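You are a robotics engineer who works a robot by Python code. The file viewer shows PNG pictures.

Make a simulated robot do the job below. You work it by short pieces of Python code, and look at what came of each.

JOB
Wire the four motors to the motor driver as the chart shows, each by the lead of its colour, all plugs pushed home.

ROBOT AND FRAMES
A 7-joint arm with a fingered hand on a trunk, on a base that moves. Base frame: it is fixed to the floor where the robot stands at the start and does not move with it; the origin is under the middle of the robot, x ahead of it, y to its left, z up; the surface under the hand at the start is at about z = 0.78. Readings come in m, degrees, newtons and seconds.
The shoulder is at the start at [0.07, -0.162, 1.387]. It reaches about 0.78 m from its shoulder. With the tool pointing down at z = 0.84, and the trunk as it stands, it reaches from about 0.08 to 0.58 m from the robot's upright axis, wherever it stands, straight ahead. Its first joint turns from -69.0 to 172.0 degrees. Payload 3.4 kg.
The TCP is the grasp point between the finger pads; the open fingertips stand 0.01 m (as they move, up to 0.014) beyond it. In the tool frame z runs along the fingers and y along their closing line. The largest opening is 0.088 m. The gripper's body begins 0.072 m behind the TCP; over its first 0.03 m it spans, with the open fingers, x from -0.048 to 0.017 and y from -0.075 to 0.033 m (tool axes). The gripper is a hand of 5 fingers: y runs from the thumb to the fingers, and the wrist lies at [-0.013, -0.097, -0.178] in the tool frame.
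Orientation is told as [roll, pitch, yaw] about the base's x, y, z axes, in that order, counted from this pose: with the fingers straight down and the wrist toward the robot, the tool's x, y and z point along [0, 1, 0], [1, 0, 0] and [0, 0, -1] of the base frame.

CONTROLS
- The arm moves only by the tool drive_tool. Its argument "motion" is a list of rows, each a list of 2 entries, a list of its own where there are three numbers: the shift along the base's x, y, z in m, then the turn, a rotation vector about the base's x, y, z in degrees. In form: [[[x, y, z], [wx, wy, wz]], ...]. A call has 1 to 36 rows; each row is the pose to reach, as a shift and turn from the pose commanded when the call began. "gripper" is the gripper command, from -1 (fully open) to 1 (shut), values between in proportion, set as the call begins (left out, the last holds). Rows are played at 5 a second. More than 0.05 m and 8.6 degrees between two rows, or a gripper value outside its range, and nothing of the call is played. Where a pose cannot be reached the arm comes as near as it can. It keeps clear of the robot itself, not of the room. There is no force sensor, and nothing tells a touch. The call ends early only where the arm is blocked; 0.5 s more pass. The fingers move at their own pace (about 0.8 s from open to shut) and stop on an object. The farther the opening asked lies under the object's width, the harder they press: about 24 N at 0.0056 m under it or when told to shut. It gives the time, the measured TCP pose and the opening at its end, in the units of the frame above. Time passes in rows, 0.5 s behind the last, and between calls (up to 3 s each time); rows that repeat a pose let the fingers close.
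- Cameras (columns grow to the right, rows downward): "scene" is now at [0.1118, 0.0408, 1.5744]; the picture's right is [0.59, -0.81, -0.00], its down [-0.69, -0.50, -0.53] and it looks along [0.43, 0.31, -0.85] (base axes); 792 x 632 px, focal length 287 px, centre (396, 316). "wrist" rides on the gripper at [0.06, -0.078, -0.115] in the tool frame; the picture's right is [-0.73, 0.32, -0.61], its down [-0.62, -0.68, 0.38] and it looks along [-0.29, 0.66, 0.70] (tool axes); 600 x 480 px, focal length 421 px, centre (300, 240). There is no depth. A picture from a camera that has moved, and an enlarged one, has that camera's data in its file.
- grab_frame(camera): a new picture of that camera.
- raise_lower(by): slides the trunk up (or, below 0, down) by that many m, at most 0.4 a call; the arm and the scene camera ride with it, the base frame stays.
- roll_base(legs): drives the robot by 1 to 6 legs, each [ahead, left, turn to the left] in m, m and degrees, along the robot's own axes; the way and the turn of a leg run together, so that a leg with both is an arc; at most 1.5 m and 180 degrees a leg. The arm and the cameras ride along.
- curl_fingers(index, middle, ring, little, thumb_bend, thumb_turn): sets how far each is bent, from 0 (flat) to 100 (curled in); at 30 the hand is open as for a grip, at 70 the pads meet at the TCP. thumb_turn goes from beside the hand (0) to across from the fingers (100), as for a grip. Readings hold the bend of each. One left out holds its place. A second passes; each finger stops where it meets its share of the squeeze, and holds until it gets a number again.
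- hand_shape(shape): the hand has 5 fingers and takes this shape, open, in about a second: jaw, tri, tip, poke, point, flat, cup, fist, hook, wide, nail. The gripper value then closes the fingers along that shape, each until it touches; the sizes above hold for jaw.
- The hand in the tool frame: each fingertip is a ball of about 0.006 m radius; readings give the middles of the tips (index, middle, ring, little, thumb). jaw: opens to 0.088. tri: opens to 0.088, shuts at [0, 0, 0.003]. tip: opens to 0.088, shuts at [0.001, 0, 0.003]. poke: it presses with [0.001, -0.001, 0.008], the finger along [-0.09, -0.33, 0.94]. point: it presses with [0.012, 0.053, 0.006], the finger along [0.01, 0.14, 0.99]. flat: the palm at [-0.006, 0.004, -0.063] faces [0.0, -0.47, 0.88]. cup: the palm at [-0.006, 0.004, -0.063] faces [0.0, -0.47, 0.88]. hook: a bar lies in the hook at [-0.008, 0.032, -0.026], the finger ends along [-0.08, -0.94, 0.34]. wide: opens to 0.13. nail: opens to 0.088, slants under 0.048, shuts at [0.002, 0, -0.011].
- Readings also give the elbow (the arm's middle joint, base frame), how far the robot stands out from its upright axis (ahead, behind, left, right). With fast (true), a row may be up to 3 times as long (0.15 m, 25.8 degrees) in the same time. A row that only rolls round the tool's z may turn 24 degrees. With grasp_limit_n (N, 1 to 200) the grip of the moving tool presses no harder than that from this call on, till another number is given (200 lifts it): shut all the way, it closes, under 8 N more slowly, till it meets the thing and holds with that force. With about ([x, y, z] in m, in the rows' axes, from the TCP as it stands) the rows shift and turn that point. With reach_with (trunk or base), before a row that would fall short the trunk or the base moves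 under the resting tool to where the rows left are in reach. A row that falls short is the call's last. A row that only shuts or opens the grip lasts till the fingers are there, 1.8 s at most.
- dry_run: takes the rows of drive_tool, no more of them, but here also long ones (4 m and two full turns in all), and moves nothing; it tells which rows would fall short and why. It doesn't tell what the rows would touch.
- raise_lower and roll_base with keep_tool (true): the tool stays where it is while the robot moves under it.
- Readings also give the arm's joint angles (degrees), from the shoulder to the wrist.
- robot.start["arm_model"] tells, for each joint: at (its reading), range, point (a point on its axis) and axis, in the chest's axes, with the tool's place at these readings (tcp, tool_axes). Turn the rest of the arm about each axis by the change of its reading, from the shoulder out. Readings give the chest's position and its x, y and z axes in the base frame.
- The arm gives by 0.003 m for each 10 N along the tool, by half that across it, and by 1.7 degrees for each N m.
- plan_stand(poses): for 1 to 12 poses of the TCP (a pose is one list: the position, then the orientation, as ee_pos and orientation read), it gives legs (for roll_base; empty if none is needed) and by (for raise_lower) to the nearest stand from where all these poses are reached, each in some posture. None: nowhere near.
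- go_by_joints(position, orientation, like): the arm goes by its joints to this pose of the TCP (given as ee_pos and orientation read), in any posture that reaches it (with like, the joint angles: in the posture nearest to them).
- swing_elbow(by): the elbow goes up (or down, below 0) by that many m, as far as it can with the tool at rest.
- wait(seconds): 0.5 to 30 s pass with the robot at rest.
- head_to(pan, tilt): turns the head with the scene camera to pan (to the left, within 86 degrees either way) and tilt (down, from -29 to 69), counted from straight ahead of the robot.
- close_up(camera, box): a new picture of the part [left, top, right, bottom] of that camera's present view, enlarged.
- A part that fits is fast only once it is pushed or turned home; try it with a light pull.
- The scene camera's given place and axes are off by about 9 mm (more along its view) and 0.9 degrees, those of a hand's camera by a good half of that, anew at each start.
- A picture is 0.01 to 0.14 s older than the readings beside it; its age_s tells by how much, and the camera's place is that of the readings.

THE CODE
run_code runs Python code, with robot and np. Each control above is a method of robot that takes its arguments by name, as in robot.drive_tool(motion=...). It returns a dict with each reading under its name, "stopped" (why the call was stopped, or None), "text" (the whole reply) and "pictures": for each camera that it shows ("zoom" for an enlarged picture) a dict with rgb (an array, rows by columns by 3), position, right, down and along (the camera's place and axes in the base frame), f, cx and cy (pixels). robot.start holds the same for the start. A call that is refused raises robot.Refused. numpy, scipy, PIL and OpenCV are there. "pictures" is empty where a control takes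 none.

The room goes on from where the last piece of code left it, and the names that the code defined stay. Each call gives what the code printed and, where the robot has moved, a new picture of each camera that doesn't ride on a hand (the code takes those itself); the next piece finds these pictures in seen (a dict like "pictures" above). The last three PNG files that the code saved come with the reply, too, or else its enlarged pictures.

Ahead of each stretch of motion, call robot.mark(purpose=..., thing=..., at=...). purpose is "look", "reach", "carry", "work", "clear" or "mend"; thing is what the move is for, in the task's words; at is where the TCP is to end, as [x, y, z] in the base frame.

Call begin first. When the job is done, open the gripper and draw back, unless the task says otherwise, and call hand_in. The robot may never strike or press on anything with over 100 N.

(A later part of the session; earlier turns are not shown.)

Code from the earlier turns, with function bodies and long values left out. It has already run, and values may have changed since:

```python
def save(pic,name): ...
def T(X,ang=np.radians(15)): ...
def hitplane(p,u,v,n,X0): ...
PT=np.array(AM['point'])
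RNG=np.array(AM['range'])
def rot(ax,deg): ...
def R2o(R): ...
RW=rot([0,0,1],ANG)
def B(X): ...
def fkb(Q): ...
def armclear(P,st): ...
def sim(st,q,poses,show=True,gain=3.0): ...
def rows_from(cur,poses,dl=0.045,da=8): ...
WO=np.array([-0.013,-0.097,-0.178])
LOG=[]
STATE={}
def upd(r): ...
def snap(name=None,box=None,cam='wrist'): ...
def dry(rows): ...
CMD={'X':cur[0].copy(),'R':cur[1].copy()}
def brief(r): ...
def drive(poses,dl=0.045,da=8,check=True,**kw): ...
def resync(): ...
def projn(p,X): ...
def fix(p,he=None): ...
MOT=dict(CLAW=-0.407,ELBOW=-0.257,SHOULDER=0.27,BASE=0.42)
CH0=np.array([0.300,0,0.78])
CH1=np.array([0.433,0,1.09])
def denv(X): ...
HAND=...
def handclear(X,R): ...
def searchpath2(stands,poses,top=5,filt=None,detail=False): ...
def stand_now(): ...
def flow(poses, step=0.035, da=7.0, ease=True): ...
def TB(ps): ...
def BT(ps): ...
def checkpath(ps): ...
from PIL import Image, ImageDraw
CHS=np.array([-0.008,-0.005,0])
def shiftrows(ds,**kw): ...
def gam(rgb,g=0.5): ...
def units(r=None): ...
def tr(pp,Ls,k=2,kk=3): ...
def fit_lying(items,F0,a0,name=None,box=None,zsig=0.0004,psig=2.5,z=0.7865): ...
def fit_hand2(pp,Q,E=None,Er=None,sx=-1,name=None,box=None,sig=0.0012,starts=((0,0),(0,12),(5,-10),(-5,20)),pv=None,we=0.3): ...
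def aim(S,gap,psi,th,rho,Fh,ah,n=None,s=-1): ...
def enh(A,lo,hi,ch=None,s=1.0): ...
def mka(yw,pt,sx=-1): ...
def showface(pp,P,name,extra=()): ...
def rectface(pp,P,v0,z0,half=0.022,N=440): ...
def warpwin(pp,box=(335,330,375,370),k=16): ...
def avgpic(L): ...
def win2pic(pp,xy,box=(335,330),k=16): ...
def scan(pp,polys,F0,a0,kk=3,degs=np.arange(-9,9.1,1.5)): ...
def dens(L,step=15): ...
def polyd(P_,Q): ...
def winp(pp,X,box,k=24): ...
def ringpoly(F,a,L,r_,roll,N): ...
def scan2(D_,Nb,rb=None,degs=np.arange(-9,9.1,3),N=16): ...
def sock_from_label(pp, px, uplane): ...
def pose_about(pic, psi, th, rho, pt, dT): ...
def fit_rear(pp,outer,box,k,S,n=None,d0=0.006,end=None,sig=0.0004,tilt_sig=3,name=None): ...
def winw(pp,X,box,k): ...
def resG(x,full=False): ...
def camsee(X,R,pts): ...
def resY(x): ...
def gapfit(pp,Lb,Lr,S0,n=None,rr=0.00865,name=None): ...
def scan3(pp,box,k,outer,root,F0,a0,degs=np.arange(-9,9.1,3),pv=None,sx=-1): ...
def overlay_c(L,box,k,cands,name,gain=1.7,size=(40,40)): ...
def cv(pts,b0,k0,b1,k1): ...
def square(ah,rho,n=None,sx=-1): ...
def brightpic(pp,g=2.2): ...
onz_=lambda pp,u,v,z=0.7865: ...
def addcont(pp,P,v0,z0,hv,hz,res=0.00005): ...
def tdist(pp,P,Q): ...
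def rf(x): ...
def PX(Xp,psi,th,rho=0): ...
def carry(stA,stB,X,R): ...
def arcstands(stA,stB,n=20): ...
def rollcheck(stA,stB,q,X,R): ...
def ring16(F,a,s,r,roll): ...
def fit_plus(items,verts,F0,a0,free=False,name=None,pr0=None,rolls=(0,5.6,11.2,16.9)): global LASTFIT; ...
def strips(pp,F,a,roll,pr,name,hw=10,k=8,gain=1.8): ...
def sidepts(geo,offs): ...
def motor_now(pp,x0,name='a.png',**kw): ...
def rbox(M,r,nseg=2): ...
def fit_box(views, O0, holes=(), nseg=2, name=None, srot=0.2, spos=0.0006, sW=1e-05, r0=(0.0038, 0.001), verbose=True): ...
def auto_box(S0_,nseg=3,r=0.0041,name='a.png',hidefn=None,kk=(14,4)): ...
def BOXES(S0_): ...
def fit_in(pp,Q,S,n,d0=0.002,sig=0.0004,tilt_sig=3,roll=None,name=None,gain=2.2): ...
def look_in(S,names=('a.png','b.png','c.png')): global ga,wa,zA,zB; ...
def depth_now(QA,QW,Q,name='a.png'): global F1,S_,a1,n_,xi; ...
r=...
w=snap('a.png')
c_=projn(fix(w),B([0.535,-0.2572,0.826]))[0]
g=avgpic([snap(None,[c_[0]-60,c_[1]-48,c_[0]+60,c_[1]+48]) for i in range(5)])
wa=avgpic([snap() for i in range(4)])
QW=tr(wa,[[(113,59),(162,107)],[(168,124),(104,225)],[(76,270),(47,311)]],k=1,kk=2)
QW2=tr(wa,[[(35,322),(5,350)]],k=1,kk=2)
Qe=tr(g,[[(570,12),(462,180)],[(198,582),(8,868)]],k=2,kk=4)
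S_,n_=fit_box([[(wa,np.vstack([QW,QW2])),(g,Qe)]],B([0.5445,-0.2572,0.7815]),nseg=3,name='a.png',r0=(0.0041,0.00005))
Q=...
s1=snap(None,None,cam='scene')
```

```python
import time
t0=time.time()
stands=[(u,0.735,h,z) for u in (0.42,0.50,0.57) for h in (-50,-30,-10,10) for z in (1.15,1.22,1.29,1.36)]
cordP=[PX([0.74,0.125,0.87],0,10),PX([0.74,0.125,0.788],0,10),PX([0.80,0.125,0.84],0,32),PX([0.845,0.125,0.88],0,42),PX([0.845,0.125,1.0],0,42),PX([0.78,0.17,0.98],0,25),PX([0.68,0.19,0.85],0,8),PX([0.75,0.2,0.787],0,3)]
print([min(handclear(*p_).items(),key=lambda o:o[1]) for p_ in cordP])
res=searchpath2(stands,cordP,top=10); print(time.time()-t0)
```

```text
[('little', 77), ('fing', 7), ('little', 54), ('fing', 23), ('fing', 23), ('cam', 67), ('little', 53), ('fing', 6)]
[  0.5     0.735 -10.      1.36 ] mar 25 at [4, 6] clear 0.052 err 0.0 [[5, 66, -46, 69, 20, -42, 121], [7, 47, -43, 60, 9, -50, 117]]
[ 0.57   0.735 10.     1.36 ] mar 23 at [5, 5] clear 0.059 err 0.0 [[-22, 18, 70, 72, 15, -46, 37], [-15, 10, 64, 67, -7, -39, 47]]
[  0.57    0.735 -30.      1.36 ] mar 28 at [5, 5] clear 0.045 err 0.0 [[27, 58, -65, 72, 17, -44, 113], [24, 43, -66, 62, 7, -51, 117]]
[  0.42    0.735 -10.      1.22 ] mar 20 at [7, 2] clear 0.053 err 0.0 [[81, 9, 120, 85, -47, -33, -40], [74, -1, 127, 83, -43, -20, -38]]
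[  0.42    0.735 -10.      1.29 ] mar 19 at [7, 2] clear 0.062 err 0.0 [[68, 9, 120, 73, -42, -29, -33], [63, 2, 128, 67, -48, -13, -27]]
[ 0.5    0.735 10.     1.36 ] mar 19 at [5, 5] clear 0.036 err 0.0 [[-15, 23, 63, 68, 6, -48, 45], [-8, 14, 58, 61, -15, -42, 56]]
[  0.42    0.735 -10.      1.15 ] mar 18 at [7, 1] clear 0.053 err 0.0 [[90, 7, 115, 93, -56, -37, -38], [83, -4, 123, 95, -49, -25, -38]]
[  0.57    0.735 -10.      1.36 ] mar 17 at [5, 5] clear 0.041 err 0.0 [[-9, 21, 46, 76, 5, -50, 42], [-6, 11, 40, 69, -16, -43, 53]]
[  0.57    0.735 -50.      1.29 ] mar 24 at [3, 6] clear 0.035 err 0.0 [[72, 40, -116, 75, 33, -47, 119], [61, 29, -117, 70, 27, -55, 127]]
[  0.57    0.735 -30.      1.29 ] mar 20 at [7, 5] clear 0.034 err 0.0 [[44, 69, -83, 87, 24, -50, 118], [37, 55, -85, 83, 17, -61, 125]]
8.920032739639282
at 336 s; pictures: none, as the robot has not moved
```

```python
stands=[(u,v,h,z) for u in (0.34,0.42,0.50,0.57) for v in (0.735,0.80) for h in (-70,-50,-30,-10,10) for z in (1.15,1.22,1.29,1.36)]
shP=[PX([0.75,0.2,0.787],0,3),PX([0.68,0.19,0.88],0,0),PX([0.55,0.19,0.92],0,-5),PX([0.495,0.24,0.90],0,-5),PX([0.495,0.263,0.825],0,-3),PX([0.525,0.263,0.825],0,0)]
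print([min(handclear(*p_).items(),key=lambda o:o[1]) for p_ in shP])
res2=searchpath2(stands,shP,top=10)
baP=[PX([0.70,0.43,0.787],90,3),PX([0.66,0.42,0.92],60,3),PX([0.52,0.41,0.92],10,0),PX([0.48,0.411,0.825],0,0),PX([0.525,0.411,0.825],0,0)]
print([min(handclear(*p_).items(),key=lambda o:o[1]) for p_ in baP])
res3=searchpath2(stands,baP,top=10); print(time.time()-t0)
```

```text
[('fing', 6), ('fing', 72), ('fing', 57), ('palm', 20), ('palm', 3), ('palm', 7)]
[  0.5    0.8  -10.     1.15] mar 9 at [5, 4] clear 0.006 err 0.0 [[90, 17, 133, 94, 148, 26, 103], [95, 41, 128, 125, 155, 64, 65]]
[  0.42   0.8  -10.     1.15] mar 4 at [5, 4] clear 0.006 err 0.0 [[95, 19, 143, 81, 146, 7, 100], [97, 27, 131, 124, 160, 52, 72]]
[  0.5    0.8  -30.     1.15] mar 5 at [5, 4] clear 0.006 err 0.0 [[93, -3, 140, 86, 144, 13, 105], [93, 8, 131, 126, 159, 57, 74]]
[ 0.42  0.8  10.    1.15] mar 7 at [5, 4] clear 0.006 err 0.0 [[96, 45, 138, 84, 150, 15, 91], [119, 63, 115, 120, 157, 51, 56]]
[  0.57   0.8  -30.     1.15] mar 9 at [5, 4] clear 0.006 err 0.0 [[91, -2, 134, 96, 151, 28, 98], [93, 22, 129, 125, 155, 66, 65]]
[ 0.5   0.8  10.    1.15] mar 14 at [0, 4] clear 0.006 err 0.0 [[98, 51, 135, 94, 155, 28, 80], [125, 75, 101, 117, 148, 60, 56]]
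[ 0.42   0.735 10.     1.15 ] mar 3 at [5, 4] clear 0.006 err 0.0 [[80, 21, 125, 100, 141, 33, 128], [79, 45, 134, 133, 161, 73, 81]]
[ 0.34   0.735 10.     1.15 ] mar 4 at [5, 4] clear 0.006 err 0.0 [[90, 25, 134, 85, 122, 13, 139], [84, 28, 129, 131, 160, 59, 94]]
[ 0.34  0.8  10.    1.15] mar 12 at [0, 6] clear 0.006 err 0.0 [[80, 32, 127, 69, 97, 21, 170], [86, 37, 125, 118, 152, 52, 96]]
[  0.57    0.735 -10.      1.36 ] mar 12 at [5, 1] clear 0.006 err 0.0 [[9, 0, 69, 69, -19, -36, 21], [-18, -11, 79, 93, 18, -43, -2]]
[('fing', 6), ('fing', 46), ('palm', 41), ('palm', 36), ('palm', 7)]
[  0.57   0.8  -50.     1.36] mar 17 at [2, 3] clear 0.034 err 0.0 [[2, 29, -31, 76, 61, -38, -49], [-28, -1, 16, 105, -13, -45, 33]]
[  0.57    0.735 -70.      1.36 ] mar 15 at [2, 3] clear 0.033 err 0.0 [[10, 18, -51, 76, 49, -41, -43], [-29, 1, -6, 106, -24, -46, 38]]
[  0.57   0.8  -70.     1.36] mar 15 at [2, 5] clear 0.048 err 0.0 [[16, 13, -41, 63, 57, -46, -59], [-18, 2, -3, 100, -17, -49, 32]]
[  0.5     0.735 -70.      1.36 ] mar 14 at [1, 5] clear 0.036 err 0.0 [[13, 5, -47, 65, 43, -42, -44], [-24, -8, -11, 101, -35, -48, 40]]
[  0.5    0.8  -50.     1.36] mar 14 at [2, 5] clear 0.034 err 0.0 [[10, 19, -31, 68, 54, -40, -46], [-22, -5, 9, 102, -24, -50, 41]]
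[  0.5    0.8  -70.     1.36] mar 13 at [2, 5] clear 0.048 err 0.0 [[21, 0, -36, 50, 50, -45, -61], [-13, -7, -6, 95, -28, -49, 33]]
[  0.42   0.8  -50.     1.36] mar 10 at [2, 5] clear 0.035 err 0.0 [[20, 6, -29, 51, 49, -40, -50], [-13, -10, 2, 95, -35, -54, 47]]
[  0.57   0.8  -30.     1.36] mar 10 at [4, 1] clear 0.02 err 0.0 [[-18, 35, -12, 83, 68, -29, -48], [-32, -13, 40, 106, -3, -39, 25]]
[  0.42    0.735 -70.      1.36 ] mar 9 at [4, 1] clear 0.03 err 0.0 [[21, -10, -44, 42, 41, -37, -49], [-17, -14, -18, 91, -46, -52, 50]]
[  0.5     0.735 -50.      1.36 ] mar 9 at [4, 1] clear 0.019 err 0.0 [[3, 18, -35, 79, 41, -39, -33], [-30, -14, 9, 107, -31, -44, 40]]
68.41942596435547
at 336 s; pictures: none, as the robot has not moved
```

```python
print(MOT,CH0,CH1,CHS,WO)
def wristclear(X,R):
    Wp=np.array(X)+R@WO; return round(float(denv(Wp))*1000-48)
for rho in (-15,0,15,25,35):
    for th in (-12,-6,0,6):
        o=[]
        for u in (0.485,0.495,0.517):
            p_=PX([u,0.263,0.8265],0,th,rho); h=handclear(*p_); k=min(h,key=h.get); o.append((k,h[k],wristclear(*p_)))
        print(rho,th,o,'wrist',(p_[0]+p_[1]@WO).round(3))
```

```text
{'CLAW': -0.407, 'ELBOW': -0.257, 'SHOULDER': 0.27, 'BASE': 0.42} [0.3  0.   0.78] [0.433 0.    1.09 ] [-0.008 -0.005  0.   ] [-0.013 -0.097 -0.178]
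-15 -12 [('palm', 25, 35), ('palm', 26, 45), ('palm', 7, 66)] wrist [0.538 0.313 1.012]
-15 -6 [('palm', 17, 19), ('palm', 24, 29), ('palm', 11, 49)] wrist [0.52  0.312 1.013]
-15 0 [('palm', 6, 2), ('palm', 14, 12), ('palm', 16, 33)] wrist [0.503 0.312 1.013]
-15 6 [('palm', -6, -14), ('palm', 1, -5), ('fing', 19, 15)] wrist [0.485 0.313 1.011]
0 -12 [('palm', 10, 32), ('palm', 20, 42), ('palm', 6, 62)] wrist [0.538 0.359 0.993]
0 -6 [('palm', -1, 17), ('palm', 9, 26), ('palm', 10, 46)] wrist [0.52  0.359 0.994]
0 0 [('palm', -12, 2), ('palm', -2, 10), ('palm', 15, 30)] wrist [0.503 0.359 0.994]
0 6 [('palm', -22, -12), ('palm', -13, -5), ('palm', 7, 14)] wrist [0.485 0.359 0.991]
15 -12 [('palm', 6, 45), ('palm', 15, 47), ('palm', 1, 37)] wrist [0.538 0.399 0.963]
15 -6 [('palm', -5, 35), ('palm', 4, 41), ('palm', 6, 46)] wrist [0.52  0.399 0.964]
15 0 [('palm', -16, 23), ('palm', -7, 30), ('palm', 11, 44)] wrist [0.503 0.399 0.963]
15 6 [('palm', -26, 8), ('palm', -18, 17), ('palm', 2, 32)] wrist [0.485 0.398 0.961]
25 -12 [('palm', 1, 30), ('cam', 6, 23), ('palm', 2, 9)] wrist [0.538 0.42  0.937]
25 -6 [('palm', -4, 45), ('palm', 2, 37), ('palm', 6, 21)] wrist [0.52  0.421 0.938]
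25 0 [('palm', -10, 33), ('palm', -3, 42), ('palm', 11, 33)] wrist [0.503 0.421 0.937]
25 6 [('palm', -15, 18), ('palm', -11, 27), ('palm', 4, 46)] wrist [0.485 0.42  0.935]
35 -12 [('palm', -5, 15), ('bar', -4, 6), ('bar', -6, -14)] wrist [0.538 0.437 0.908]
35 -6 [('palm', -13, 28), ('palm', -4, 21), ('bar', -7, 2)] wrist [0.52  0.438 0.909]
35 0 [('palm', -14, 42), ('palm', -12, 34), ('cam', -2, 18)] wrist [0.503 0.438 0.908]
35 6 [('palm', -12, 31), ('palm', -12, 40), ('cam', 0, 29)] wrist [0.485 0.436 0.906]
at 336 s; pictures: none, as the robot has not moved
```

```python
t0=time.time()
stands=[(u,v,h,z) for u in (0.50,0.57) for v in (0.735,0.79) for h in (-60,-45,-30,-15,0) for z in (1.33,1.38,1.44)]
shP=[PX([0.72,0.2,0.787],0,3),PX([0.66,0.19,0.88],0,0,-5),PX([0.55,0.19,0.91],0,-5,-15),PX([0.495,0.23,0.89],0,-6,-18),PX([0.492,0.265,0.825],0,-5,-18),PX([0.522,0.265,0.825],0,-5,-18)]
print([min(handclear(*p_).items(),key=lambda o:o[1]) for p_ in shP])
res2=searchpath2(stands,shP,top=10); print(time.time()-t0)
res1=searchpath2(stands,cordP,top=12); print(time.time()-t0)
```

```text
[('fing', 6), ('fing', 56), ('fing', 57), ('palm', 21), ('palm', 23), ('palm', 7)]
[  0.57   0.79 -45.     1.33] mar 8 at [0, 4] clear 0.006 err 0.0 [[58, -9, 126, 52, 161, 10, 108], [69, 3, 137, 87, 142, 38, 94]]
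[  0.5    0.79 -30.     1.33] mar 9 at [5, 2] clear 0.006 err 0.0 [[59, 2, 132, 50, 153, 7, 118], [67, 10, 138, 89, 143, 39, 100]]
[  0.5    0.79 -15.     1.33] mar 3 at [0, 4] clear 0.006 err 0.0 [[55, 12, 134, 59, 161, 17, 116], [59, 26, 143, 90, 145, 46, 100]]
[  0.5     0.735 -30.      1.33 ] mar 5 at [0, 4] clear 0.006 err 0.0 [[56, -12, 122, 66, 163, 14, 122], [60, -3, 131, 100, 153, 49, 106]]
[  0.57   0.79 -30.     1.33] mar 6 at [0, 4] clear 0.006 err 0.0 [[52, -1, 119, 63, 162, 22, 122], [53, 10, 127, 89, 148, 54, 109]]
[  0.5     0.735 -30.      1.38 ] mar 6 at [0, 4] clear 0.006 err 0.0 [[48, -5, 121, 45, 160, 3, 127], [51, -4, 128, 88, 155, 44, 113]]
[  0.57   0.79 -30.     1.38] mar 5 at [0, 4] clear 0.006 err 0.0 [[44, 6, 121, 41, 161, 10, 125], [46, 10, 128, 77, 150, 47, 113]]
[  0.5    0.79 -15.     1.38] mar 7 at [4, 2] clear 0.006 err 0.0 [[44, 19, 140, 34, 153, 3, 125], [46, 20, 140, 77, 148, 44, 113]]
[  0.5     0.735 -15.      1.33 ] mar 4 at [0, 4] clear 0.006 err 0.0 [[48, -4, 117, 73, 161, 25, 139], [44, 3, 126, 101, 157, 62, 121]]
[0.5  0.79 0.   1.33] mar 7 at [0, 4] clear 0.006 err 0.0 [[40, 19, 127, 61, 158, 27, 142], [33, 25, 137, 86, 153, 63, 124]]
4.7229437828063965
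[  0.57    0.735 -15.      1.38 ] mar 30 at [5, 6] clear 0.062 err 0.0 [[-5, 63, -36, 70, 13, -38, 120], [-1, 44, -34, 61, 0, -46, 115]]
[0.57  0.735 0.    1.38 ] mar 24 at [5, 5] clear 0.052 err 0.0 [[-15, 21, 56, 70, 9, -44, 41], [-8, 11, 53, 62, -14, -36, 51]]
[  0.5     0.735 -15.      1.33 ] mar 21 at [3, 6] clear 0.048 err 0.0 [[21, 69, -62, 76, 24, -46, 122], [19, 53, -61, 68, 15, -55, 122]]
[  0.57    0.735 -30.      1.33 ] mar 25 at [7, 5] clear 0.041 err 0.0 [[34, 63, -73, 79, 20, -47, 116], [28, 49, -75, 72, 12, -56, 121]]
[  0.5     0.735 -30.      1.33 ] mar 21 at [3, 6] clear 0.039 err 0.0 [[51, 53, -91, 69, 27, -47, 118], [44, 39, -93, 59, 23, -53, 124]]
[  0.57    0.735 -45.      1.33 ] mar 19 at [3, 6] clear 0.047 err 0.0 [[63, 44, -109, 70, 27, -44, 121], [53, 31, -110, 62, 23, -51, 127]]
[  0.57   0.79 -15.     1.33] mar 20 at [5, 0] clear 0.035 err 0.0 [[-5, 68, -28, 67, 27, -35, 103], [-3, 49, -22, 64, 9, -46, 100]]
[0.57  0.735 0.    1.33 ] mar 13 at [5, 5] clear 0.057 err 0.0 [[-16, 19, 61, 82, 10, -55, 38], [-12, 9, 53, 79, -9, -48, 47]]
[  0.57    0.735 -15.      1.33 ] mar 11 at [5, 5] clear 0.026 err 0.0 [[-8, 23, 38, 83, 5, -57, 46], [-7, 13, 30, 78, -14, -52, 56]]
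[0.5   0.735 0.    1.33 ] mar 11 at [5, 5] clear 0.033 err 0.0 [[-8, 22, 53, 77, 2, -57, 45], [-5, 13, 45, 72, -16, -51, 56]]
6.779116630554199
at 336 s; pictures: none, as the robot has not moved
```

```python
st_,K=res2[0]
for q_ in K:
    P=fkb(q_[None])[2]; cl,W=armclear(P,st_); print(q_.round(),cl.round(3),W[0,[3,5,6]].round(3).tolist(),denv(W[0,[3,5,6]]).round(3))
```

```text
[ 58.  -9. 126.  52. 161.  10. 108.] [0.063] [[0.703, 0.466, 1.153], [0.697, 0.296, 0.953], [0.699, 0.263, 0.909]] [0.169 0.123 0.108]
[ 77.  -8. 132.  81. 145.  26. 106.] [0.084] [[0.733, 0.436, 1.24], [0.646, 0.271, 1.055], [0.646, 0.242, 1.008]] [0.139 0.175 0.136]
[ 83.   5. 132.  86. 123.  34. 106.] [0.058] [[0.685, 0.381, 1.272], [0.551, 0.239, 1.097], [0.547, 0.219, 1.046]] [0.187 0.106 0.111]
[ 77.   8. 131.  92. 131.  42.  96.] [0.006] [[0.67, 0.378, 1.246], [0.498, 0.269, 1.079], [0.494, 0.251, 1.027]] [0.202 0.054 0.07 ]
[ 67.   6. 136.  87. 143.  42.  92.] [0.02] [[0.661, 0.398, 1.192], [0.493, 0.304, 1.014], [0.489, 0.286, 0.962]] [0.211 0.073 0.065]
[ 69.   3. 137.  87. 142.  38.  94.] [0.043] [[0.678, 0.405, 1.2], [0.523, 0.304, 1.014], [0.519, 0.286, 0.962]] [0.194 0.1   0.088]
at 336 s; pictures: none, as the robot has not moved
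```

```python
t0=time.time()
stands=[(u,v,h,z) for u in (0.50,0.57) for v in (0.735,0.79) for h in (-75,-60,-45,-30,-15,0) for z in (1.28,1.33,1.38,1.44)]
shP=[PX([0.72,0.2,0.787],0,3),PX([0.68,0.19,0.85],0,0,-5),PX([0.57,0.175,0.85],0,-6,-15),PX([0.50,0.19,0.835],0,-8,-18),PX([0.492,0.265,0.825],0,-5,-18),PX([0.522,0.265,0.825],0,-5,-18)]
print([min(handclear(*p_).items(),key=lambda o:o[1]) for p_ in shP])
res2=searchpath2(stands,shP,top=10); print(time.time()-t0)
print('only the end'); res2b=searchpath2(stands,shP[3:],top=10)
print('all'); res1=searchpath2(stands,cordP[:-1]+shP,top=8); print(time.time()-t0)
```

```text
[('fing', 6), ('little', 60), ('fing', 20), ('fing', 38), ('palm', 23), ('palm', 7)]
[  0.5    0.79 -30.     1.28] mar 15 at [5, 2] clear 0.025 err 0.0 [[65, -5, 125, 67, 148, 17, 127], [72, 7, 132, 99, 140, 46, 102]]
[  0.5    0.79 -15.     1.28] mar 15 at [0, 4] clear 0.025 err 0.0 [[59, 6, 124, 74, 154, 27, 129], [60, 20, 131, 100, 143, 58, 108]]
[  0.57   0.79 -30.     1.28] mar 13 at [0, 4] clear 0.025 err 0.0 [[57, -7, 115, 77, 158, 31, 127], [57, 8, 121, 100, 145, 62, 109]]
[  0.5    0.79 -30.     1.33] mar 17 at [5, 2] clear 0.025 err 0.0 [[57, 0, 126, 50, 140, 8, 137], [61, 5, 130, 89, 143, 45, 111]]
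[  0.5    0.79 -15.     1.33] mar 14 at [0, 4] clear 0.025 err 0.0 [[50, 9, 124, 59, 153, 19, 136], [50, 17, 132, 90, 147, 54, 115]]
[0.5   0.735 0.    1.38 ] mar 17 at [5, 5] clear 0.025 err 0.0 [[15, 6, 87, 58, -24, -29, 16], [-4, -2, 94, 85, 1, -64, -6]]
[  0.57    0.735 -30.      1.38 ] mar 16 at [5, 5] clear 0.025 err 0.0 [[17, -6, 60, 59, -28, -28, 18], [-2, -4, 65, 88, -2, -65, -7]]
[0.57  0.735 0.    1.38 ] mar 19 at [2, 5] clear 0.025 err 0.0 [[5, 4, 85, 64, -8, -31, 9], [-15, -2, 93, 81, 13, -62, -8]]
[0.5  0.79 0.   1.38] mar 19 at [5, 5] clear 0.025 err 0.0 [[17, 20, 90, 38, -30, -22, 20], [-2, 9, 98, 73, -1, -62, -10]]
[  0.5     0.735 -15.      1.38 ] mar 17 at [4, 5] clear 0.025 err 0.0 [[24, -1, 79, 55, -36, -25, 18], [5, -6, 84, 89, -7, -64, -11]]
13.936203241348267
only the end
[0.57 0.79 0.   1.38] mar 23 at [0, 2] clear 0.025 err 0.0 [[-2, 63, -131, 42, 98, 23, 108], [5, 69, -124, 68, 137, 27, 58]]
[0.57  0.735 0.    1.44 ] mar 14 at [2, 4] clear 0.025 err 0.0 [[-4, 53, -128, 38, 115, 20, 93], [5, 56, -129, 62, 150, 30, 53]]
[0.57 0.79 0.   1.33] mar 16 at [0, 2] clear 0.025 err 0.0 [[6, 75, -132, 60, 106, 24, 90], [13, 79, -131, 82, 139, 30, 51]]
[0.57 0.79 0.   1.28] mar 14 at [1, 2] clear 0.025 err 0.0 [[12, 86, -133, 72, 107, 22, 80], [17, 90, -131, 92, 139, 29, 43]]
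[0.57  0.735 0.    1.38 ] mar 13 at [2, 4] clear 0.025 err 0.0 [[2, 69, -125, 64, 130, 24, 64], [9, 69, -128, 81, 151, 36, 43]]
[  0.57    0.735 -45.      1.28 ] mar 14 at [2, 2] clear 0.025 err 0.0 [[74, 3, 129, 95, 134, 43, 97], [72, -6, 133, 109, 149, 51, 89]]
[0.57  0.735 0.    1.33 ] mar 13 at [2, 4] clear 0.025 err 0.0 [[5, 80, -124, 78, 133, 26, 55], [10, 79, -126, 94, 151, 38, 35]]
[  0.57   0.79 -45.     1.28] mar 16 at [2, 2] clear 0.025 err 0.0 [[74, 9, 128, 80, 120, 38, 110], [74, 0, 131, 98, 139, 44, 95]]
[0.57  0.735 0.    1.28 ] mar 15 at [2, 4] clear 0.025 err 0.0 [[9, 90, -126, 88, 132, 26, 49], [11, 89, -125, 104, 149, 39, 30]]
[  0.5     0.735 -30.      1.28 ] mar 13 at [2, 2] clear 0.025 err 0.0 [[72, 10, 129, 97, 135, 45, 104], [71, 0, 134, 111, 150, 51, 97]]
all
[0.57  0.735 0.    1.38 ] mar 14 at [5, 5] clear 0.025 err 0.0 [[9, 13, 89, 70, 1, -46, 1], [-15, -2, 93, 81, 13, -62, -8]]
[  0.57    0.735 -15.      1.38 ] mar 15 at [5, 5] clear 0.025 err 0.0 [[19, 7, 76, 70, -7, -45, 0], [-8, -2, 81, 87, 5, -64, -9]]
[  0.5     0.735 -15.      1.33 ] mar 13 at [11, 5] clear 0.025 err 0.0 [[54, 4, 110, 76, -26, -38, -34], [38, 0, 120, 101, -21, -65, -51]]
[  0.5    0.79 -30.     1.28] mar 14 at [5, 1] clear 0.025 err 0.0004 [[74, 3, 122, 63, -50, -25, -38], [72, 7, 132, 99, -40, -46, -78]]
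[  0.57   0.79 -15.     1.33] mar 9 at [11, 5] clear 0.02 err 0.0 [[40, 15, 99, 67, -19, -46, -24], [21, 9, 111, 88, -14, -71, -41]]
[  0.5    0.79 -15.     1.28] mar 17 at [11, 5] clear 0.017 err 0.0 [[66, 15, 117, 70, -39, -36, -40], [56, 17, 128, 100, -36, -61, -67]]
[  0.5     0.735 -30.      1.28 ] mar 8 at [5, 1] clear 0.025 err 0.0 [[81, -3, 132, 80, -30, -25, -67], [73, 2, 136, 111, -30, -50, -87]]
[0.5   0.735 0.    1.33 ] mar 7 at [11, 5] clear 0.025 err 0.0 [[40, 15, 109, 77, -19, -48, -24], [21, 5, 123, 98, -13, -72, -39]]
45.063578844070435
at 336 s; pictures: none, as the robot has not moved
```

```python
t0=time.time(); print(STATE['stands out'],STATE['joint angles'])
stands=[(u,v,h,z) for u in (0.52,0.55) for v in (0.735,0.765) for h in (-20,-10,0) for z in (1.36,1.39,1.418)]
res1=searchpath2(stands,cordP[:-1]+shP,top=8,filt=lambda q:(q[:,2]>30)&(q[:,2]<120)&(abs(q[:,4])<70)); print(time.time()-t0)
st_,K=res1[0]
for q_ in K:
    P=fkb(q_[None])[2]; cl,W=armclear(P,st_); print(q_.round(),cl.round(3),W[0,[3,5]].round(3).tolist())
```

```text
[0.27, 0.261, 0.261, 0.581] [-14.1, 27.3, 26.0, 64.4, -3.4, -79.6, 109.4]
[  0.52    0.735 -20.      1.36 ] mar 13 at [11, 5] clear 0.025 err 0.0 [[32, 1, 78, 69, -21, -43, -2], [9, -8, 85, 94, -9, -68, -17]]
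[  0.52    0.735 -10.      1.36 ] mar 12 at [11, 5] clear 0.025 err 0.0 [[34, 7, 94, 72, -17, -44, -13], [12, -3, 103, 93, -7, -68, -26]]
[  0.55    0.735 -20.      1.36 ] mar 12 at [5, 1] clear 0.025 err 0.0 [[38, 1, 92, 73, -17, -43, -19], [16, -6, 99, 93, -9, -67, -32]]
[0.52  0.735 0.    1.36 ] mar 12 at [5, 5] clear 0.025 err 0.0 [[31, 15, 107, 72, -13, -45, -19], [11, 2, 117, 90, -6, -68, -30]]
[  0.55    0.735 -10.      1.36 ] mar 11 at [5, 5] clear 0.025 err 0.0 [[34, 8, 100, 75, -13, -46, -21], [12, -1, 109, 91, -5, -68, -33]]
[0.55  0.735 0.    1.36 ] mar 10 at [5, 5] clear 0.025 err 0.0 [[11, 13, 87, 74, -3, -50, 3], [-12, -3, 94, 88, 10, -67, -7]]
1.1031079292297363
[ 32.   1.  78.  69. -21. -43.  -2.] [0.122] [[0.679, 0.473, 1.103], [0.697, 0.221, 1.032]]
[ 31.  11.  82.  37. -28. -20.   7.] [0.076] [[0.648, 0.425, 1.108], [0.697, 0.221, 0.95]]
[ 28.   7.  73.  49.  14. -29.  -9.] [0.098] [[0.649, 0.447, 1.097], [0.7, 0.221, 0.974]]
[ 31.   5.  72.  53.  22. -32.  -9.] [0.075] [[0.665, 0.453, 1.103], [0.723, 0.221, 0.995]]
[ 37.  -2.  72.  84.   5. -57.   3.] [0.075] [[0.708, 0.483, 1.118], [0.723, 0.221, 1.115]]
[ 31.  -9.  70. 100.  -8. -64.   2.] [0.112] [[0.695, 0.527, 1.1], [0.697, 0.266, 1.126]]
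[ 18.  -8.  73.  86. -11. -47.  -1.] [0.058] [[0.634, 0.542, 1.068], [0.643, 0.286, 1.014]]
[ 25.  -6.  78.  64. -30. -29.   8.] [0.063] [[0.661, 0.522, 1.081], [0.697, 0.296, 0.953]]
[ 23.  -7.  75.  83. -24. -52.  -1.] [0.077] [[0.657, 0.528, 1.079], [0.666, 0.271, 1.025]]
[ 17.   4.  79.  82. -18. -66. -10.] [0.074] [[0.603, 0.483, 1.069], [0.573, 0.224, 1.037]]
[ 10.   6.  83.  80. -11. -68. -16.] [0.038] [[0.563, 0.484, 1.062], [0.509, 0.229, 1.024]]
[  6.  -6.  87.  93.  -5. -68. -19.] [0.02] [[0.563, 0.554, 1.052], [0.493, 0.304, 1.014]]
[  9.  -8.  85.  94.  -9. -68. -17.] [0.043] [[0.582, 0.557, 1.054], [0.523, 0.304, 1.014]]
at 336 s; pictures: none, as the robot has not moved
```

```python
C1=(0.525,0.738,-17,1.36); sA=stand_now(); sM=(-0.085,0.785,10,sA[3]); sB=(C1[0],C1[1],C1[2],sA[3])
path=arcstands(sA,sM,14)+arcstands(sM,sB,16)
pp_=np.array([s[:2] for s in path]); print('leg',min(np.linalg.norm(pp_-[0.24,0.49],axis=1)).round(3),min(np.linalg.norm(pp_-[0.8,0.49],axis=1)).round(3),'corner',min(np.linalg.norm(pp_-[0.193,0.555],axis=1)).round(3))
HP=np.array([p for v in HAND.values() for p,r in v]+[[0,0.05,0],[0,-0.05,0]]); HR=np.array([r for v in HAND.values() for p,r in v]+[0.01,0.01])
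def clear_q(Q,st):
    p,R,P,A=fkb(Q); Rz=rot([0,0,1],st[2]); o=np.array([st[0],st[1],st[3]])
    Hh=(p[:,None]+np.einsum('nij,kj->nki',R,HP))@Rz.T+o
    return np.minimum((denv(Hh)-HR).min(1),armclear(P,st)[0]),p@Rz.T+o
qn=np.array(STATE['joint angles']); qpre=np.array([30,3,78,69,-20,-43,-2.])
rng=np.random.default_rng(0); Qc=rng.uniform([-20,10,20,50,-40,-75,-20],[70,80,120,120,40,0,110],(6000,7))
cm=np.full(len(Qc),9.)
for s_ in path: cm=np.minimum(cm,clear_q(Qc,s_)[0])
cost=np.abs(Qc-qn).max(1)+np.abs(Qc-qpre).max(1)+0.3*(np.abs(Qc-qn).sum(1)+np.abs(Qc-qpre).sum(1))
ok=np.where(cm>0.075)[0]; print(len(ok))
for i in ok[np.argsort(cost[ok])][:8]:
    s=np.linspace(0,1,15)[:,None]; c1,X1=clear_q(qn*(1-s)+Qc[i]*s,sA); c2,X2=clear_q(Qc[i]*(1-s)+qpre*s,C1)
    print(Qc[i].round(),round(cost[i]),cm[i].round(3),c1.min().round(3),c2.min().round(3),X1[-1].round(2),X2[0].round(2),X2[-1].round(2))
```

```text
leg 0.305 0.37 corner 0.244
2809
[ 39.  32.  64.  80. -14. -66.  41.] 213 0.076 0.015 0.065 [ 0.77 -0.26  1.23] [ 0.68 -0.05  1.17] [0.75 0.13 0.86]
[ 12.  53.  71.  70.  -5. -41.  61.] 215 0.111 0.013 0.059 [ 0.72 -0.46  1.35] [ 0.49 -0.13  1.29] [0.75 0.13 0.86]
[  9.  57.  40.  65. -10. -56.  73.] 216 0.076 0.012 0.065 [ 0.77 -0.36  1.25] [ 0.6  -0.12  1.2 ] [0.75 0.13 0.86]
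[ 34.  50.  84.  72. -15. -64.  48.] 220 0.126 0.016 0.053 [ 0.67 -0.46  1.28] [ 0.46 -0.1   1.22] [0.75 0.13 0.86]
[ 26.  47.  63.  72.  -3. -53.  78.] 221 0.087 0.02 0.065 [ 0.77 -0.36  1.32] [ 0.6  -0.12  1.26] [0.75 0.13 0.86]
[ 21.  58.  67.  58. -18. -71.  70.] 222 0.141 0.016 0.048 [ 0.68 -0.46  1.25] [ 0.46 -0.1   1.19] [0.75 0.13 0.86]
[ -2.  50.  33.  85. -21. -60.  86.] 222 0.083 0.016 0.033 [ 0.76 -0.27  1.24] [ 0.66 -0.06  1.18] [0.75 0.13 0.86]
[ 32.  45.  60.  89. -15. -59.  57.] 222 0.109 0.025 0.065 [ 0.73 -0.36  1.41] [ 0.57 -0.08  1.35] [0.75 0.13 0.86]
at 336 s; pictures: none, as the robot has not moved
```

```python
out=[]
for Xc in ([0.50,-0.27,1.17],[0.56,-0.25,1.17],[0.50,-0.33,1.17],[0.58,-0.30,1.17]):
  for ps_ in (0,20,40,55):
    for rho in (30,45,60):
      for th_ in (0,20):
        pc=PX(Xc,ps_,th_,rho); mid=PX([0.47,-0.27,0.90],-5,5,10)
        q1,w1=sim(sA,qn,[mid,pc],show=False,gain=0)
        if w1[2]>1e-3: continue
        cm=min(clear_q(q1[None],s_)[0][0] for s_ in path)
        q2,w2=sim(C1,q1,[cordP[0]],show=False,gain=0)
        out.append((cm,Xc,ps_,th_,rho,q1.round(),round(w1[0]),q2.round(),np.round(w2,3),clear_q(q1[None],C1)[1][0].round(2)))
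out.sort(key=lambda o:-o[0])
for o in out[:14]: print(round(o[0],3),*o[1:])
```

```text
at 336 s; pictures: none, as the robot has not moved
```

```python
print(sA,qn)
q1,w1=sim(sA,qn,[PX([0.47,-0.27,0.87],-5,8,15),PX([0.47,-0.28,0.92],0,12,30),PX([0.50,-0.28,1.02],10,12,45),PX([0.52,-0.28,1.17],30,10,60)],gain=0)
q1,w1=sim(sA,qn,[PX([0.47,-0.27,0.87],-5,8,15),PX([0.47,-0.28,0.92],0,12,30),PX([0.50,-0.28,1.02],10,12,45),PX([0.52,-0.28,1.17],30,10,60)],gain=3)
```

```text
(np.float64(0.038852054897892965), np.float64(0.08317858997489144), 36.9, 1.4185) [-14.1  27.3  26.   64.4  -3.4 -79.6 109.4]
   [ 0.4697 -0.2738  0.8597] [-18.  24.  20.  68. -22. -77. 125.] mar 2 clear 0.069 err 0.0 elbow [ 0.22 -0.15  1.15]
   [ 0.4708 -0.2863  0.9111] [-22.  23.  18.  77. -38. -81. 127.] mar 0 clear 0.053 err 0.0124 elbow [ 0.2  -0.15  1.15]
   [ 0.5022 -0.2881  1.013 ] [-26.  18.  26.  93. -57. -81. 110.] mar 0 clear 0.045 err 0.0156 elbow [ 0.17 -0.15  1.15]
   [ 0.5253 -0.2884  1.1654] [-44.  26.  33. 117. -58. -76. 101.] mar 0 clear 0.048 err 0.0001 elbow [ 0.14 -0.22  1.21]
   [ 0.4697 -0.2738  0.8597] [-17.  22.  22.  68. -25. -76. 123.] mar 2 clear 0.068 err 0.0 elbow [ 0.22 -0.14  1.14]
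   [ 0.4708 -0.2863  0.9111] [-21.  19.  22.  77. -42. -80. 124.] mar 1 clear 0.053 err 0.0 elbow [ 0.19 -0.14  1.14]
   [ 0.5022 -0.2881  1.013 ] [-24.  16.  29.  93. -59. -79. 109.] mar 0 clear 0.045 err 0.0004 elbow [ 0.17 -0.14  1.14]
   [ 0.5253 -0.2884  1.1654] [-34.  14.  42. 117. -63. -61.  92.] mar 5 clear 0.048 err 0.0 elbow [ 0.13 -0.17  1.16]
at 336 s; pictures: none, as the robot has not moved
```

```python
from scipy.optimize import minimize
s=np.linspace(0,1,15)[:,None]
def ev(qc,show=False):
    cm=min(clear_q(qc[None],s_)[0][0] for s_ in path[::2]); c1,X1=clear_q(qn*(1-s)+qc*s,sA); c2,X2=clear_q(qc*(1-s)+qpre*s,C1)
    L=np.linalg.norm(np.diff(X1,axis=0),axis=1).sum()+np.linalg.norm(np.diff(X2,axis=0),axis=1).sum()
    J=np.sqrt(((qc-qn)**2).sum())+np.sqrt(((qc-qpre)**2).sum()); mar=np.minimum(qc-RNG[:,0],RNG[:,1]-qc).min()
    if show: print(qc.round(),'roll %.3f lift %.3f down %.3f'%(cm,c1.min(),c2.min()),'len %.2f J %.0f'%(L,J)); print(X1[::2].round(3).tolist()); print(X2[::2].round(3).tolist())
    return L+J/200+30*max(0,0.075-cm)+30*max(0,0.04-c1.min())+30*max(0,0.06-c2.min())+0.05*max(0,12-mar)
best=min((minimize(ev,np.array(q0_,float),method='Nelder-Mead',options=dict(maxfev=900,initial_simplex=np.array(q0_,float)+np.vstack([np.zeros(7),12*np.eye(7)]))) for q0_ in ([0,50,45,85,-15,-60,70],[-10,45,50,100,-15,-65,70],[20,40,70,95,-15,-66,50])),key=lambda o:o.fun)
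qc=best.x; ev(qc,True); print(clear_q(qn[None],sA))
```

```text
[ 27.  38.  75.  76. -17. -69.  45.] roll 0.075 lift 0.027 down 0.060 len 0.84 J 159
[[0.467, -0.261, 0.85], [0.538, -0.259, 0.892], [0.597, -0.263, 0.941], [0.643, -0.275, 0.995], [0.674, -0.293, 1.049], [0.691, -0.316, 1.1], [0.696, -0.343, 1.145], [0.689, -0.372, 1.18]]
[[0.54, -0.056, 1.121], [0.569, -0.042, 1.076], [0.598, -0.023, 1.032], [0.627, -0.0, 0.991], [0.657, 0.026, 0.952], [0.688, 0.057, 0.917], [0.718, 0.091, 0.884], [0.747, 0.128, 0.855]]
(array([0.0601]), array([[ 0.4672, -0.261 ,  0.8504]]))
at 336 s; pictures: none, as the robot has not moved
```

```python
def q2pose(q,st):
    p,R,P,A=fkb(np.array(q,float)[None]); Rz=rot([0,0,1],st[2]); return Rz@p[0]+[st[0],st[1],st[3]],Rz@R[0]
up=TB([PX([0.475,-0.275,0.895],-3,9,22)]); ps=flow(up,step=0.025,da=7); checkpath(ps)
q1,_=sim(sA,qn,BT(ps),show=False,gain=0); qc=np.array([25,40,72,80,-17,-66,47.]); c1,X1=clear_q(q1*(1-s)+qc*s,sA); print(c1.round(3),X1[::2].round(3).tolist())
print(min(clear_q(qc[None],s_)[0][0] for s_ in path),[clear_q(qc[None],s_)[1][0].round(2).tolist() for s_ in path[::5]])
c2,X2=clear_q(qc*(1-s)+qpre*s,sB); print(c2.round(3)); print(dry(rows_from((CMD['X'],CMD['R']),ps,0.049,8.5)))
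```

```text
7 rows; end q [-19.  25.  17.  72. -28. -81. 126.] margin 0 armclear 0.062 err 0.0021 {'cam': 71, 'bar': 85, 'little': 91, 'palm': 62, 'fing': 57}
[0.057 0.033 0.021 0.036 0.062 0.092 0.1   0.105 0.107 0.103 0.101 0.101 0.103 0.106 0.111] [[0.476, -0.28, 0.885], [0.542, -0.279, 0.924], [0.599, -0.283, 0.972], [0.644, -0.293, 1.026], [0.676, -0.309, 1.082], [0.694, -0.331, 1.137], [0.7, -0.358, 1.188], [0.693, -0.388, 1.23]]
0.07537528272611774 [[0.69, -0.39, 1.23], [0.52, -0.25, 1.23], [0.38, -0.08, 1.23], [0.28, 0.07, 1.23], [0.37, 0.04, 1.23], [0.45, -0.0, 1.23], [0.52, -0.06, 1.23]]
[0.134 0.133 0.119 0.11  0.104 0.107 0.114 0.125 0.14  0.139 0.126 0.112 0.097 0.083 0.069]
every row is in reach
at 336 s; pictures: scene
```

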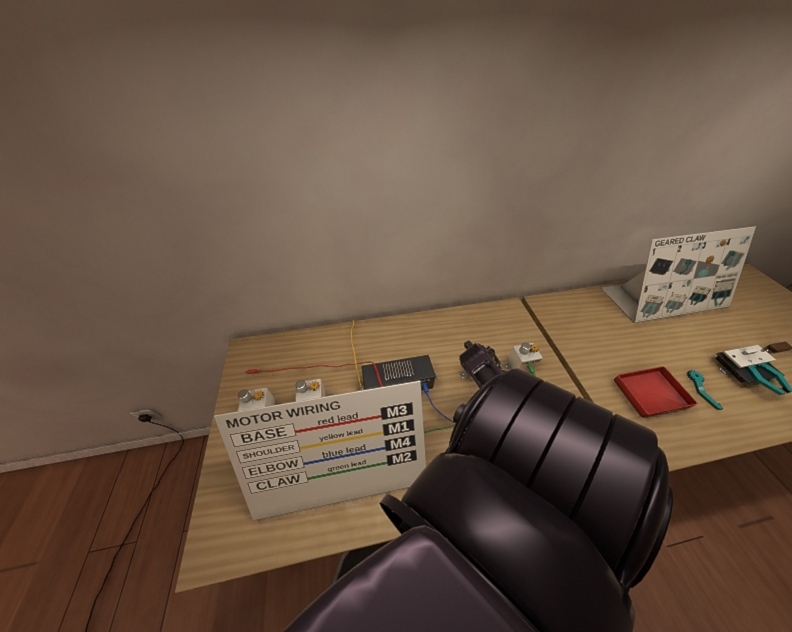

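```python
for cand in (PX([0.50,-0.29,0.93],5,15,28),PX([0.51,-0.29,0.935],10,20,25),PX([0.52,-0.28,0.94],15,22,22),PX([0.50,-0.31,0.935],10,15,30)):
    ps=flow(TB([PX([0.477,-0.268,0.878],-4,5,12),cand]),step=0.025,da=7); checkpath(ps)
    q1,_=sim(sA,qn,BT(ps),show=False,gain=0); c1,X1=clear_q(q1*(1-s)+qc*s,sA); print(c1.min().round(3),dry(rows_from((CMD['X'],CMD['R']),ps,0.049,8.5)))
```

```text
9 rows; end q [-25.  28.  16.  77. -34. -77. 128.] margin 3 armclear 0.069 err 0.0000 {'cam': 70, 'bar': 85, 'little': 91, 'palm': 62, 'fing': 57}
0.037 every row is in reach
10 rows; end q [-30.  28.  18.  81. -34. -68. 131.] margin 2 armclear 0.073 err 0.0000 {'cam': 70, 'bar': 84, 'little': 91, 'palm': 62, 'fing': 57}
0.037 every row is in reach
10 rows; end q [-32.  29.  19.  84. -33. -61. 130.] margin 2 armclear 0.075 err 0.0000 {'cam': 70, 'bar': 84, 'little': 91, 'palm': 62, 'fing': 57}
0.041 every row is in reach
9 rows; end q [-29.  29.  16.  77. -36. -71. 130.] margin 2 armclear 0.073 err 0.0000 {'cam': 71, 'bar': 85, 'little': 91, 'palm': 62, 'fing': 57}
0.046 every row is in reach
at 336 s; pictures: scene
```

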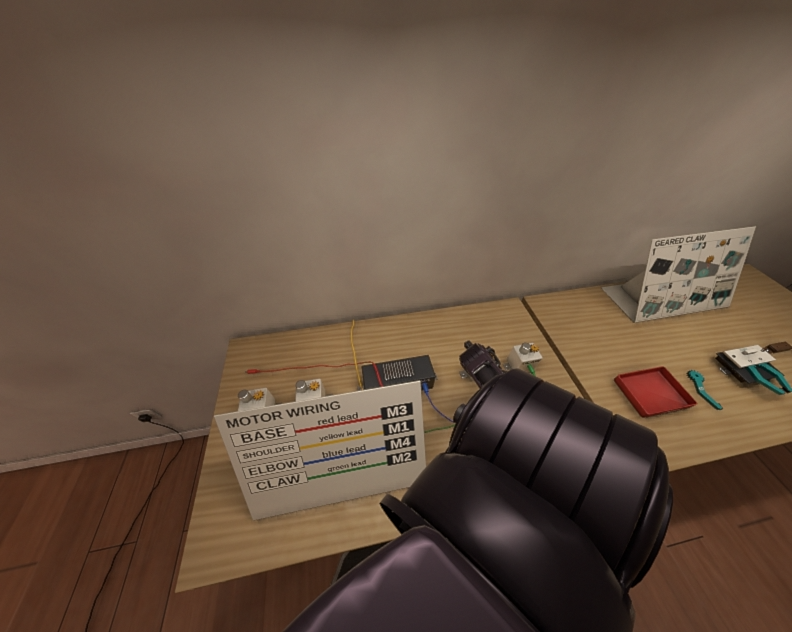

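```python
Xc_,Rc_=q2pose(qc,sA)
robot.mark(purpose='clear',thing='the hand, up over the chart for the drive to the yellow lead',at=B(Xc_).tolist())
r=drive(ps,dl=0.049,da=8.5)
w=snap('a.png'); c_=projn(fix(w),B([0.535,-0.2572,0.826]))[0]; print(c_,T(fix(w)['position']))
if 50<c_[0]<550 and 40<c_[1]<440: g=snap('b.png',[c_[0]-50,c_[1]-40,c_[0]+50,c_[1]+40])
q1=np.array(STATE['joint angles']); c1,X1=clear_q(q1*(1-s)+qc*s,stand_now()); print(c1.min())
if c1.min()>0.035:
    r=upd(robot.go_by_joints(position=B(Xc_).tolist(),orientation=R2o(RW@Rc_).tolist(),like=qc.tolist())); brief(r); resync()
    print(min(clear_q(np.array(STATE['joint angles'])[None],s_)[0][0] for s_ in path))
```

```text
t 338.1 stopped None tcp(T) [ 0.5027 -0.3138  0.9274] ori [15.0, -30.0, -65.2] w 0.0305 q [-26.7, 21.8, 25.7, 78.9, -43.1, -67.0, 122.5]
   elbow(T) [ 0.1869 -0.1616  1.1554] base [0.016, 0.0904, 51.9] chest z 1.4203 bend [65.0, 93.0, 95.0, 96.0, 46.0, 100.0]
[  4.0968 597.6771] [ 0.5128 -0.1837  0.9948]
0.05408651434393586
t 340.2 stopped None tcp(T) [ 0.692  -0.3881  1.2297] ori [37.7, -8.8, -69.6] w 0.0305 q [24.8, 39.3, 73.0, 82.6, -16.7, -67.2, 45.7]
   elbow(T) [ 0.4064 -0.1145  1.2219] base [0.016, 0.0904, 51.9] chest z 1.4184 bend [65.0, 93.0, 95.0, 96.0, 46.0, 100.0]
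0.07247988000415731
at 340 s; pictures: scene, a.png
```

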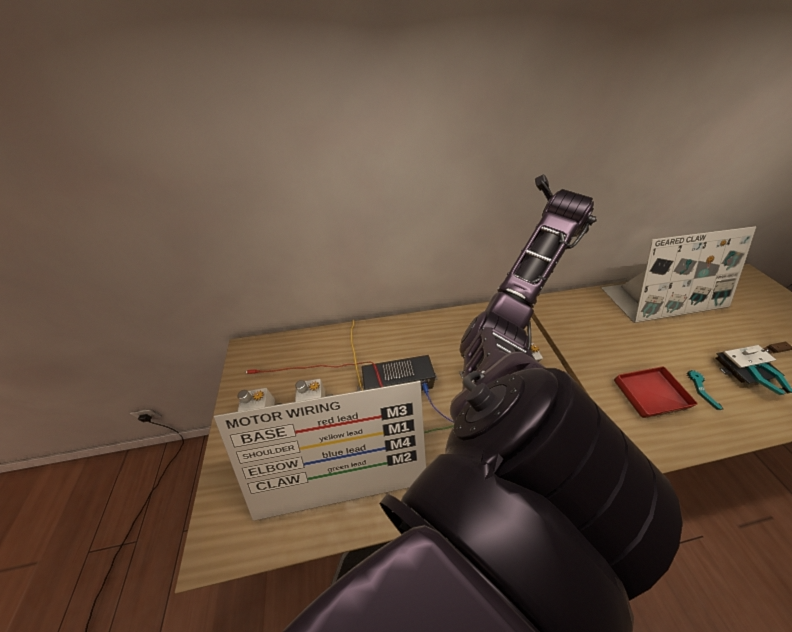

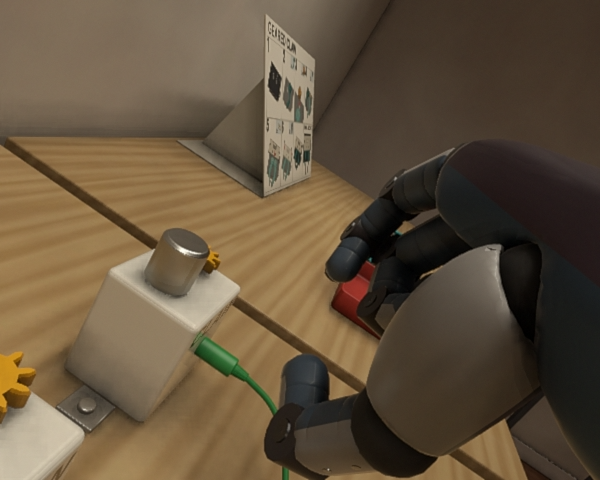

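```python
def leg_ab(s0,st):
    th=st[2]-s0[2]; d=rot([0,0,1],-s0[2]-th/2)@[st[0]-s0[0],st[1]-s0[1],0]
    k=1 if abs(th)<1e-6 else np.radians(th/2)/np.sin(np.radians(th/2)); return [float(d[0]*k),float(d[1]*k),float(th)]
sM=(-0.095,0.80,10,sA[3]); sB=(0.52,0.745,-17,sA[3]); path=arcstands(stand_now(),sM,14)+arcstands(sM,sB,16); pp_=np.array([s_[:2] for s_ in path])
print('leg',min(np.linalg.norm(pp_-[0.24,0.49],axis=1)).round(3),min(clear_q(np.array(STATE['joint angles'])[None],s_)[0][0] for s_ in path))
robot.mark(purpose='reach',thing='yellow lead, whose plug hangs behind the table',at=B([0.74,0.125,0.79]).tolist())
r=upd(robot.roll_base(legs=[leg_ab(stand_now(),sM),leg_ab(sM,sB)])); brief(r); resync(); print(stand_now(),STATE['stands out'])
w=snap('a.png')
```

```text
leg 0.314 0.07235810237427634
t 347.8 stopped None tcp(T) [ 0.5402 -0.06    1.2293] ori [37.7, -8.9, -123.2] w 0.0305 q [24.7, 39.2, 72.9, 82.5, -16.7, -67.2, 45.8]
   elbow(T) [0.589  0.3354 1.2184] base [0.3214, 0.8598, -1.3] chest z 1.4178 bend [65.0, 93.0, 95.0, 96.0, 46.0, 100.0]
(np.float64(0.5329811755484539), np.float64(0.7473185843473907), -16.3, 1.4178) [0.285, 0.261, 0.261, 0.807]
at 348 s; pictures: scene, a.png
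```

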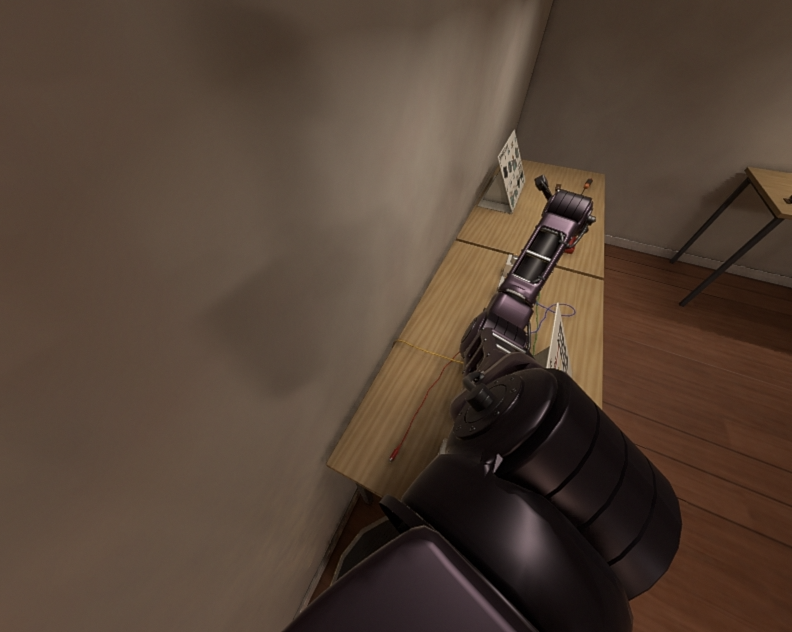

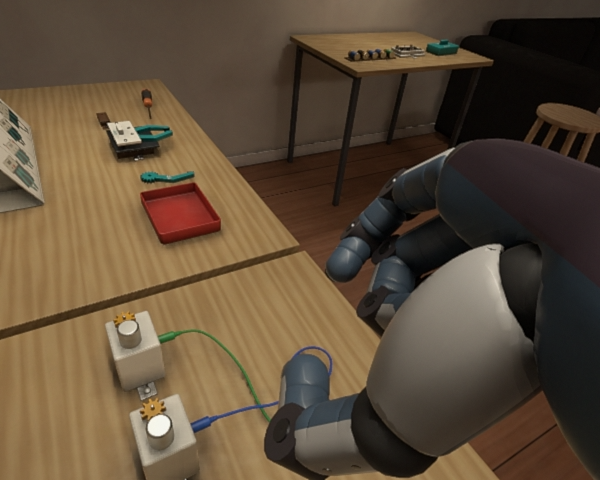

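```python
g=snap('a.png',[120,315,270,435]); sY=avgpic([snap(None,[380,310,480,390],cam='scene') for i in range(4)]); gam(sY['rgb'],0.8).resize((1188,948),Image.BICUBIC).save('b.png')
sR=avgpic([snap(None,[320,395,445,495],cam='scene') for i in range(3)]); save(sR,'c.png'); print(T(sY['position']))
```

```text
[0.6168 0.6504 1.6166]
at 348 s; pictures: a.png, b.png, c.png
```

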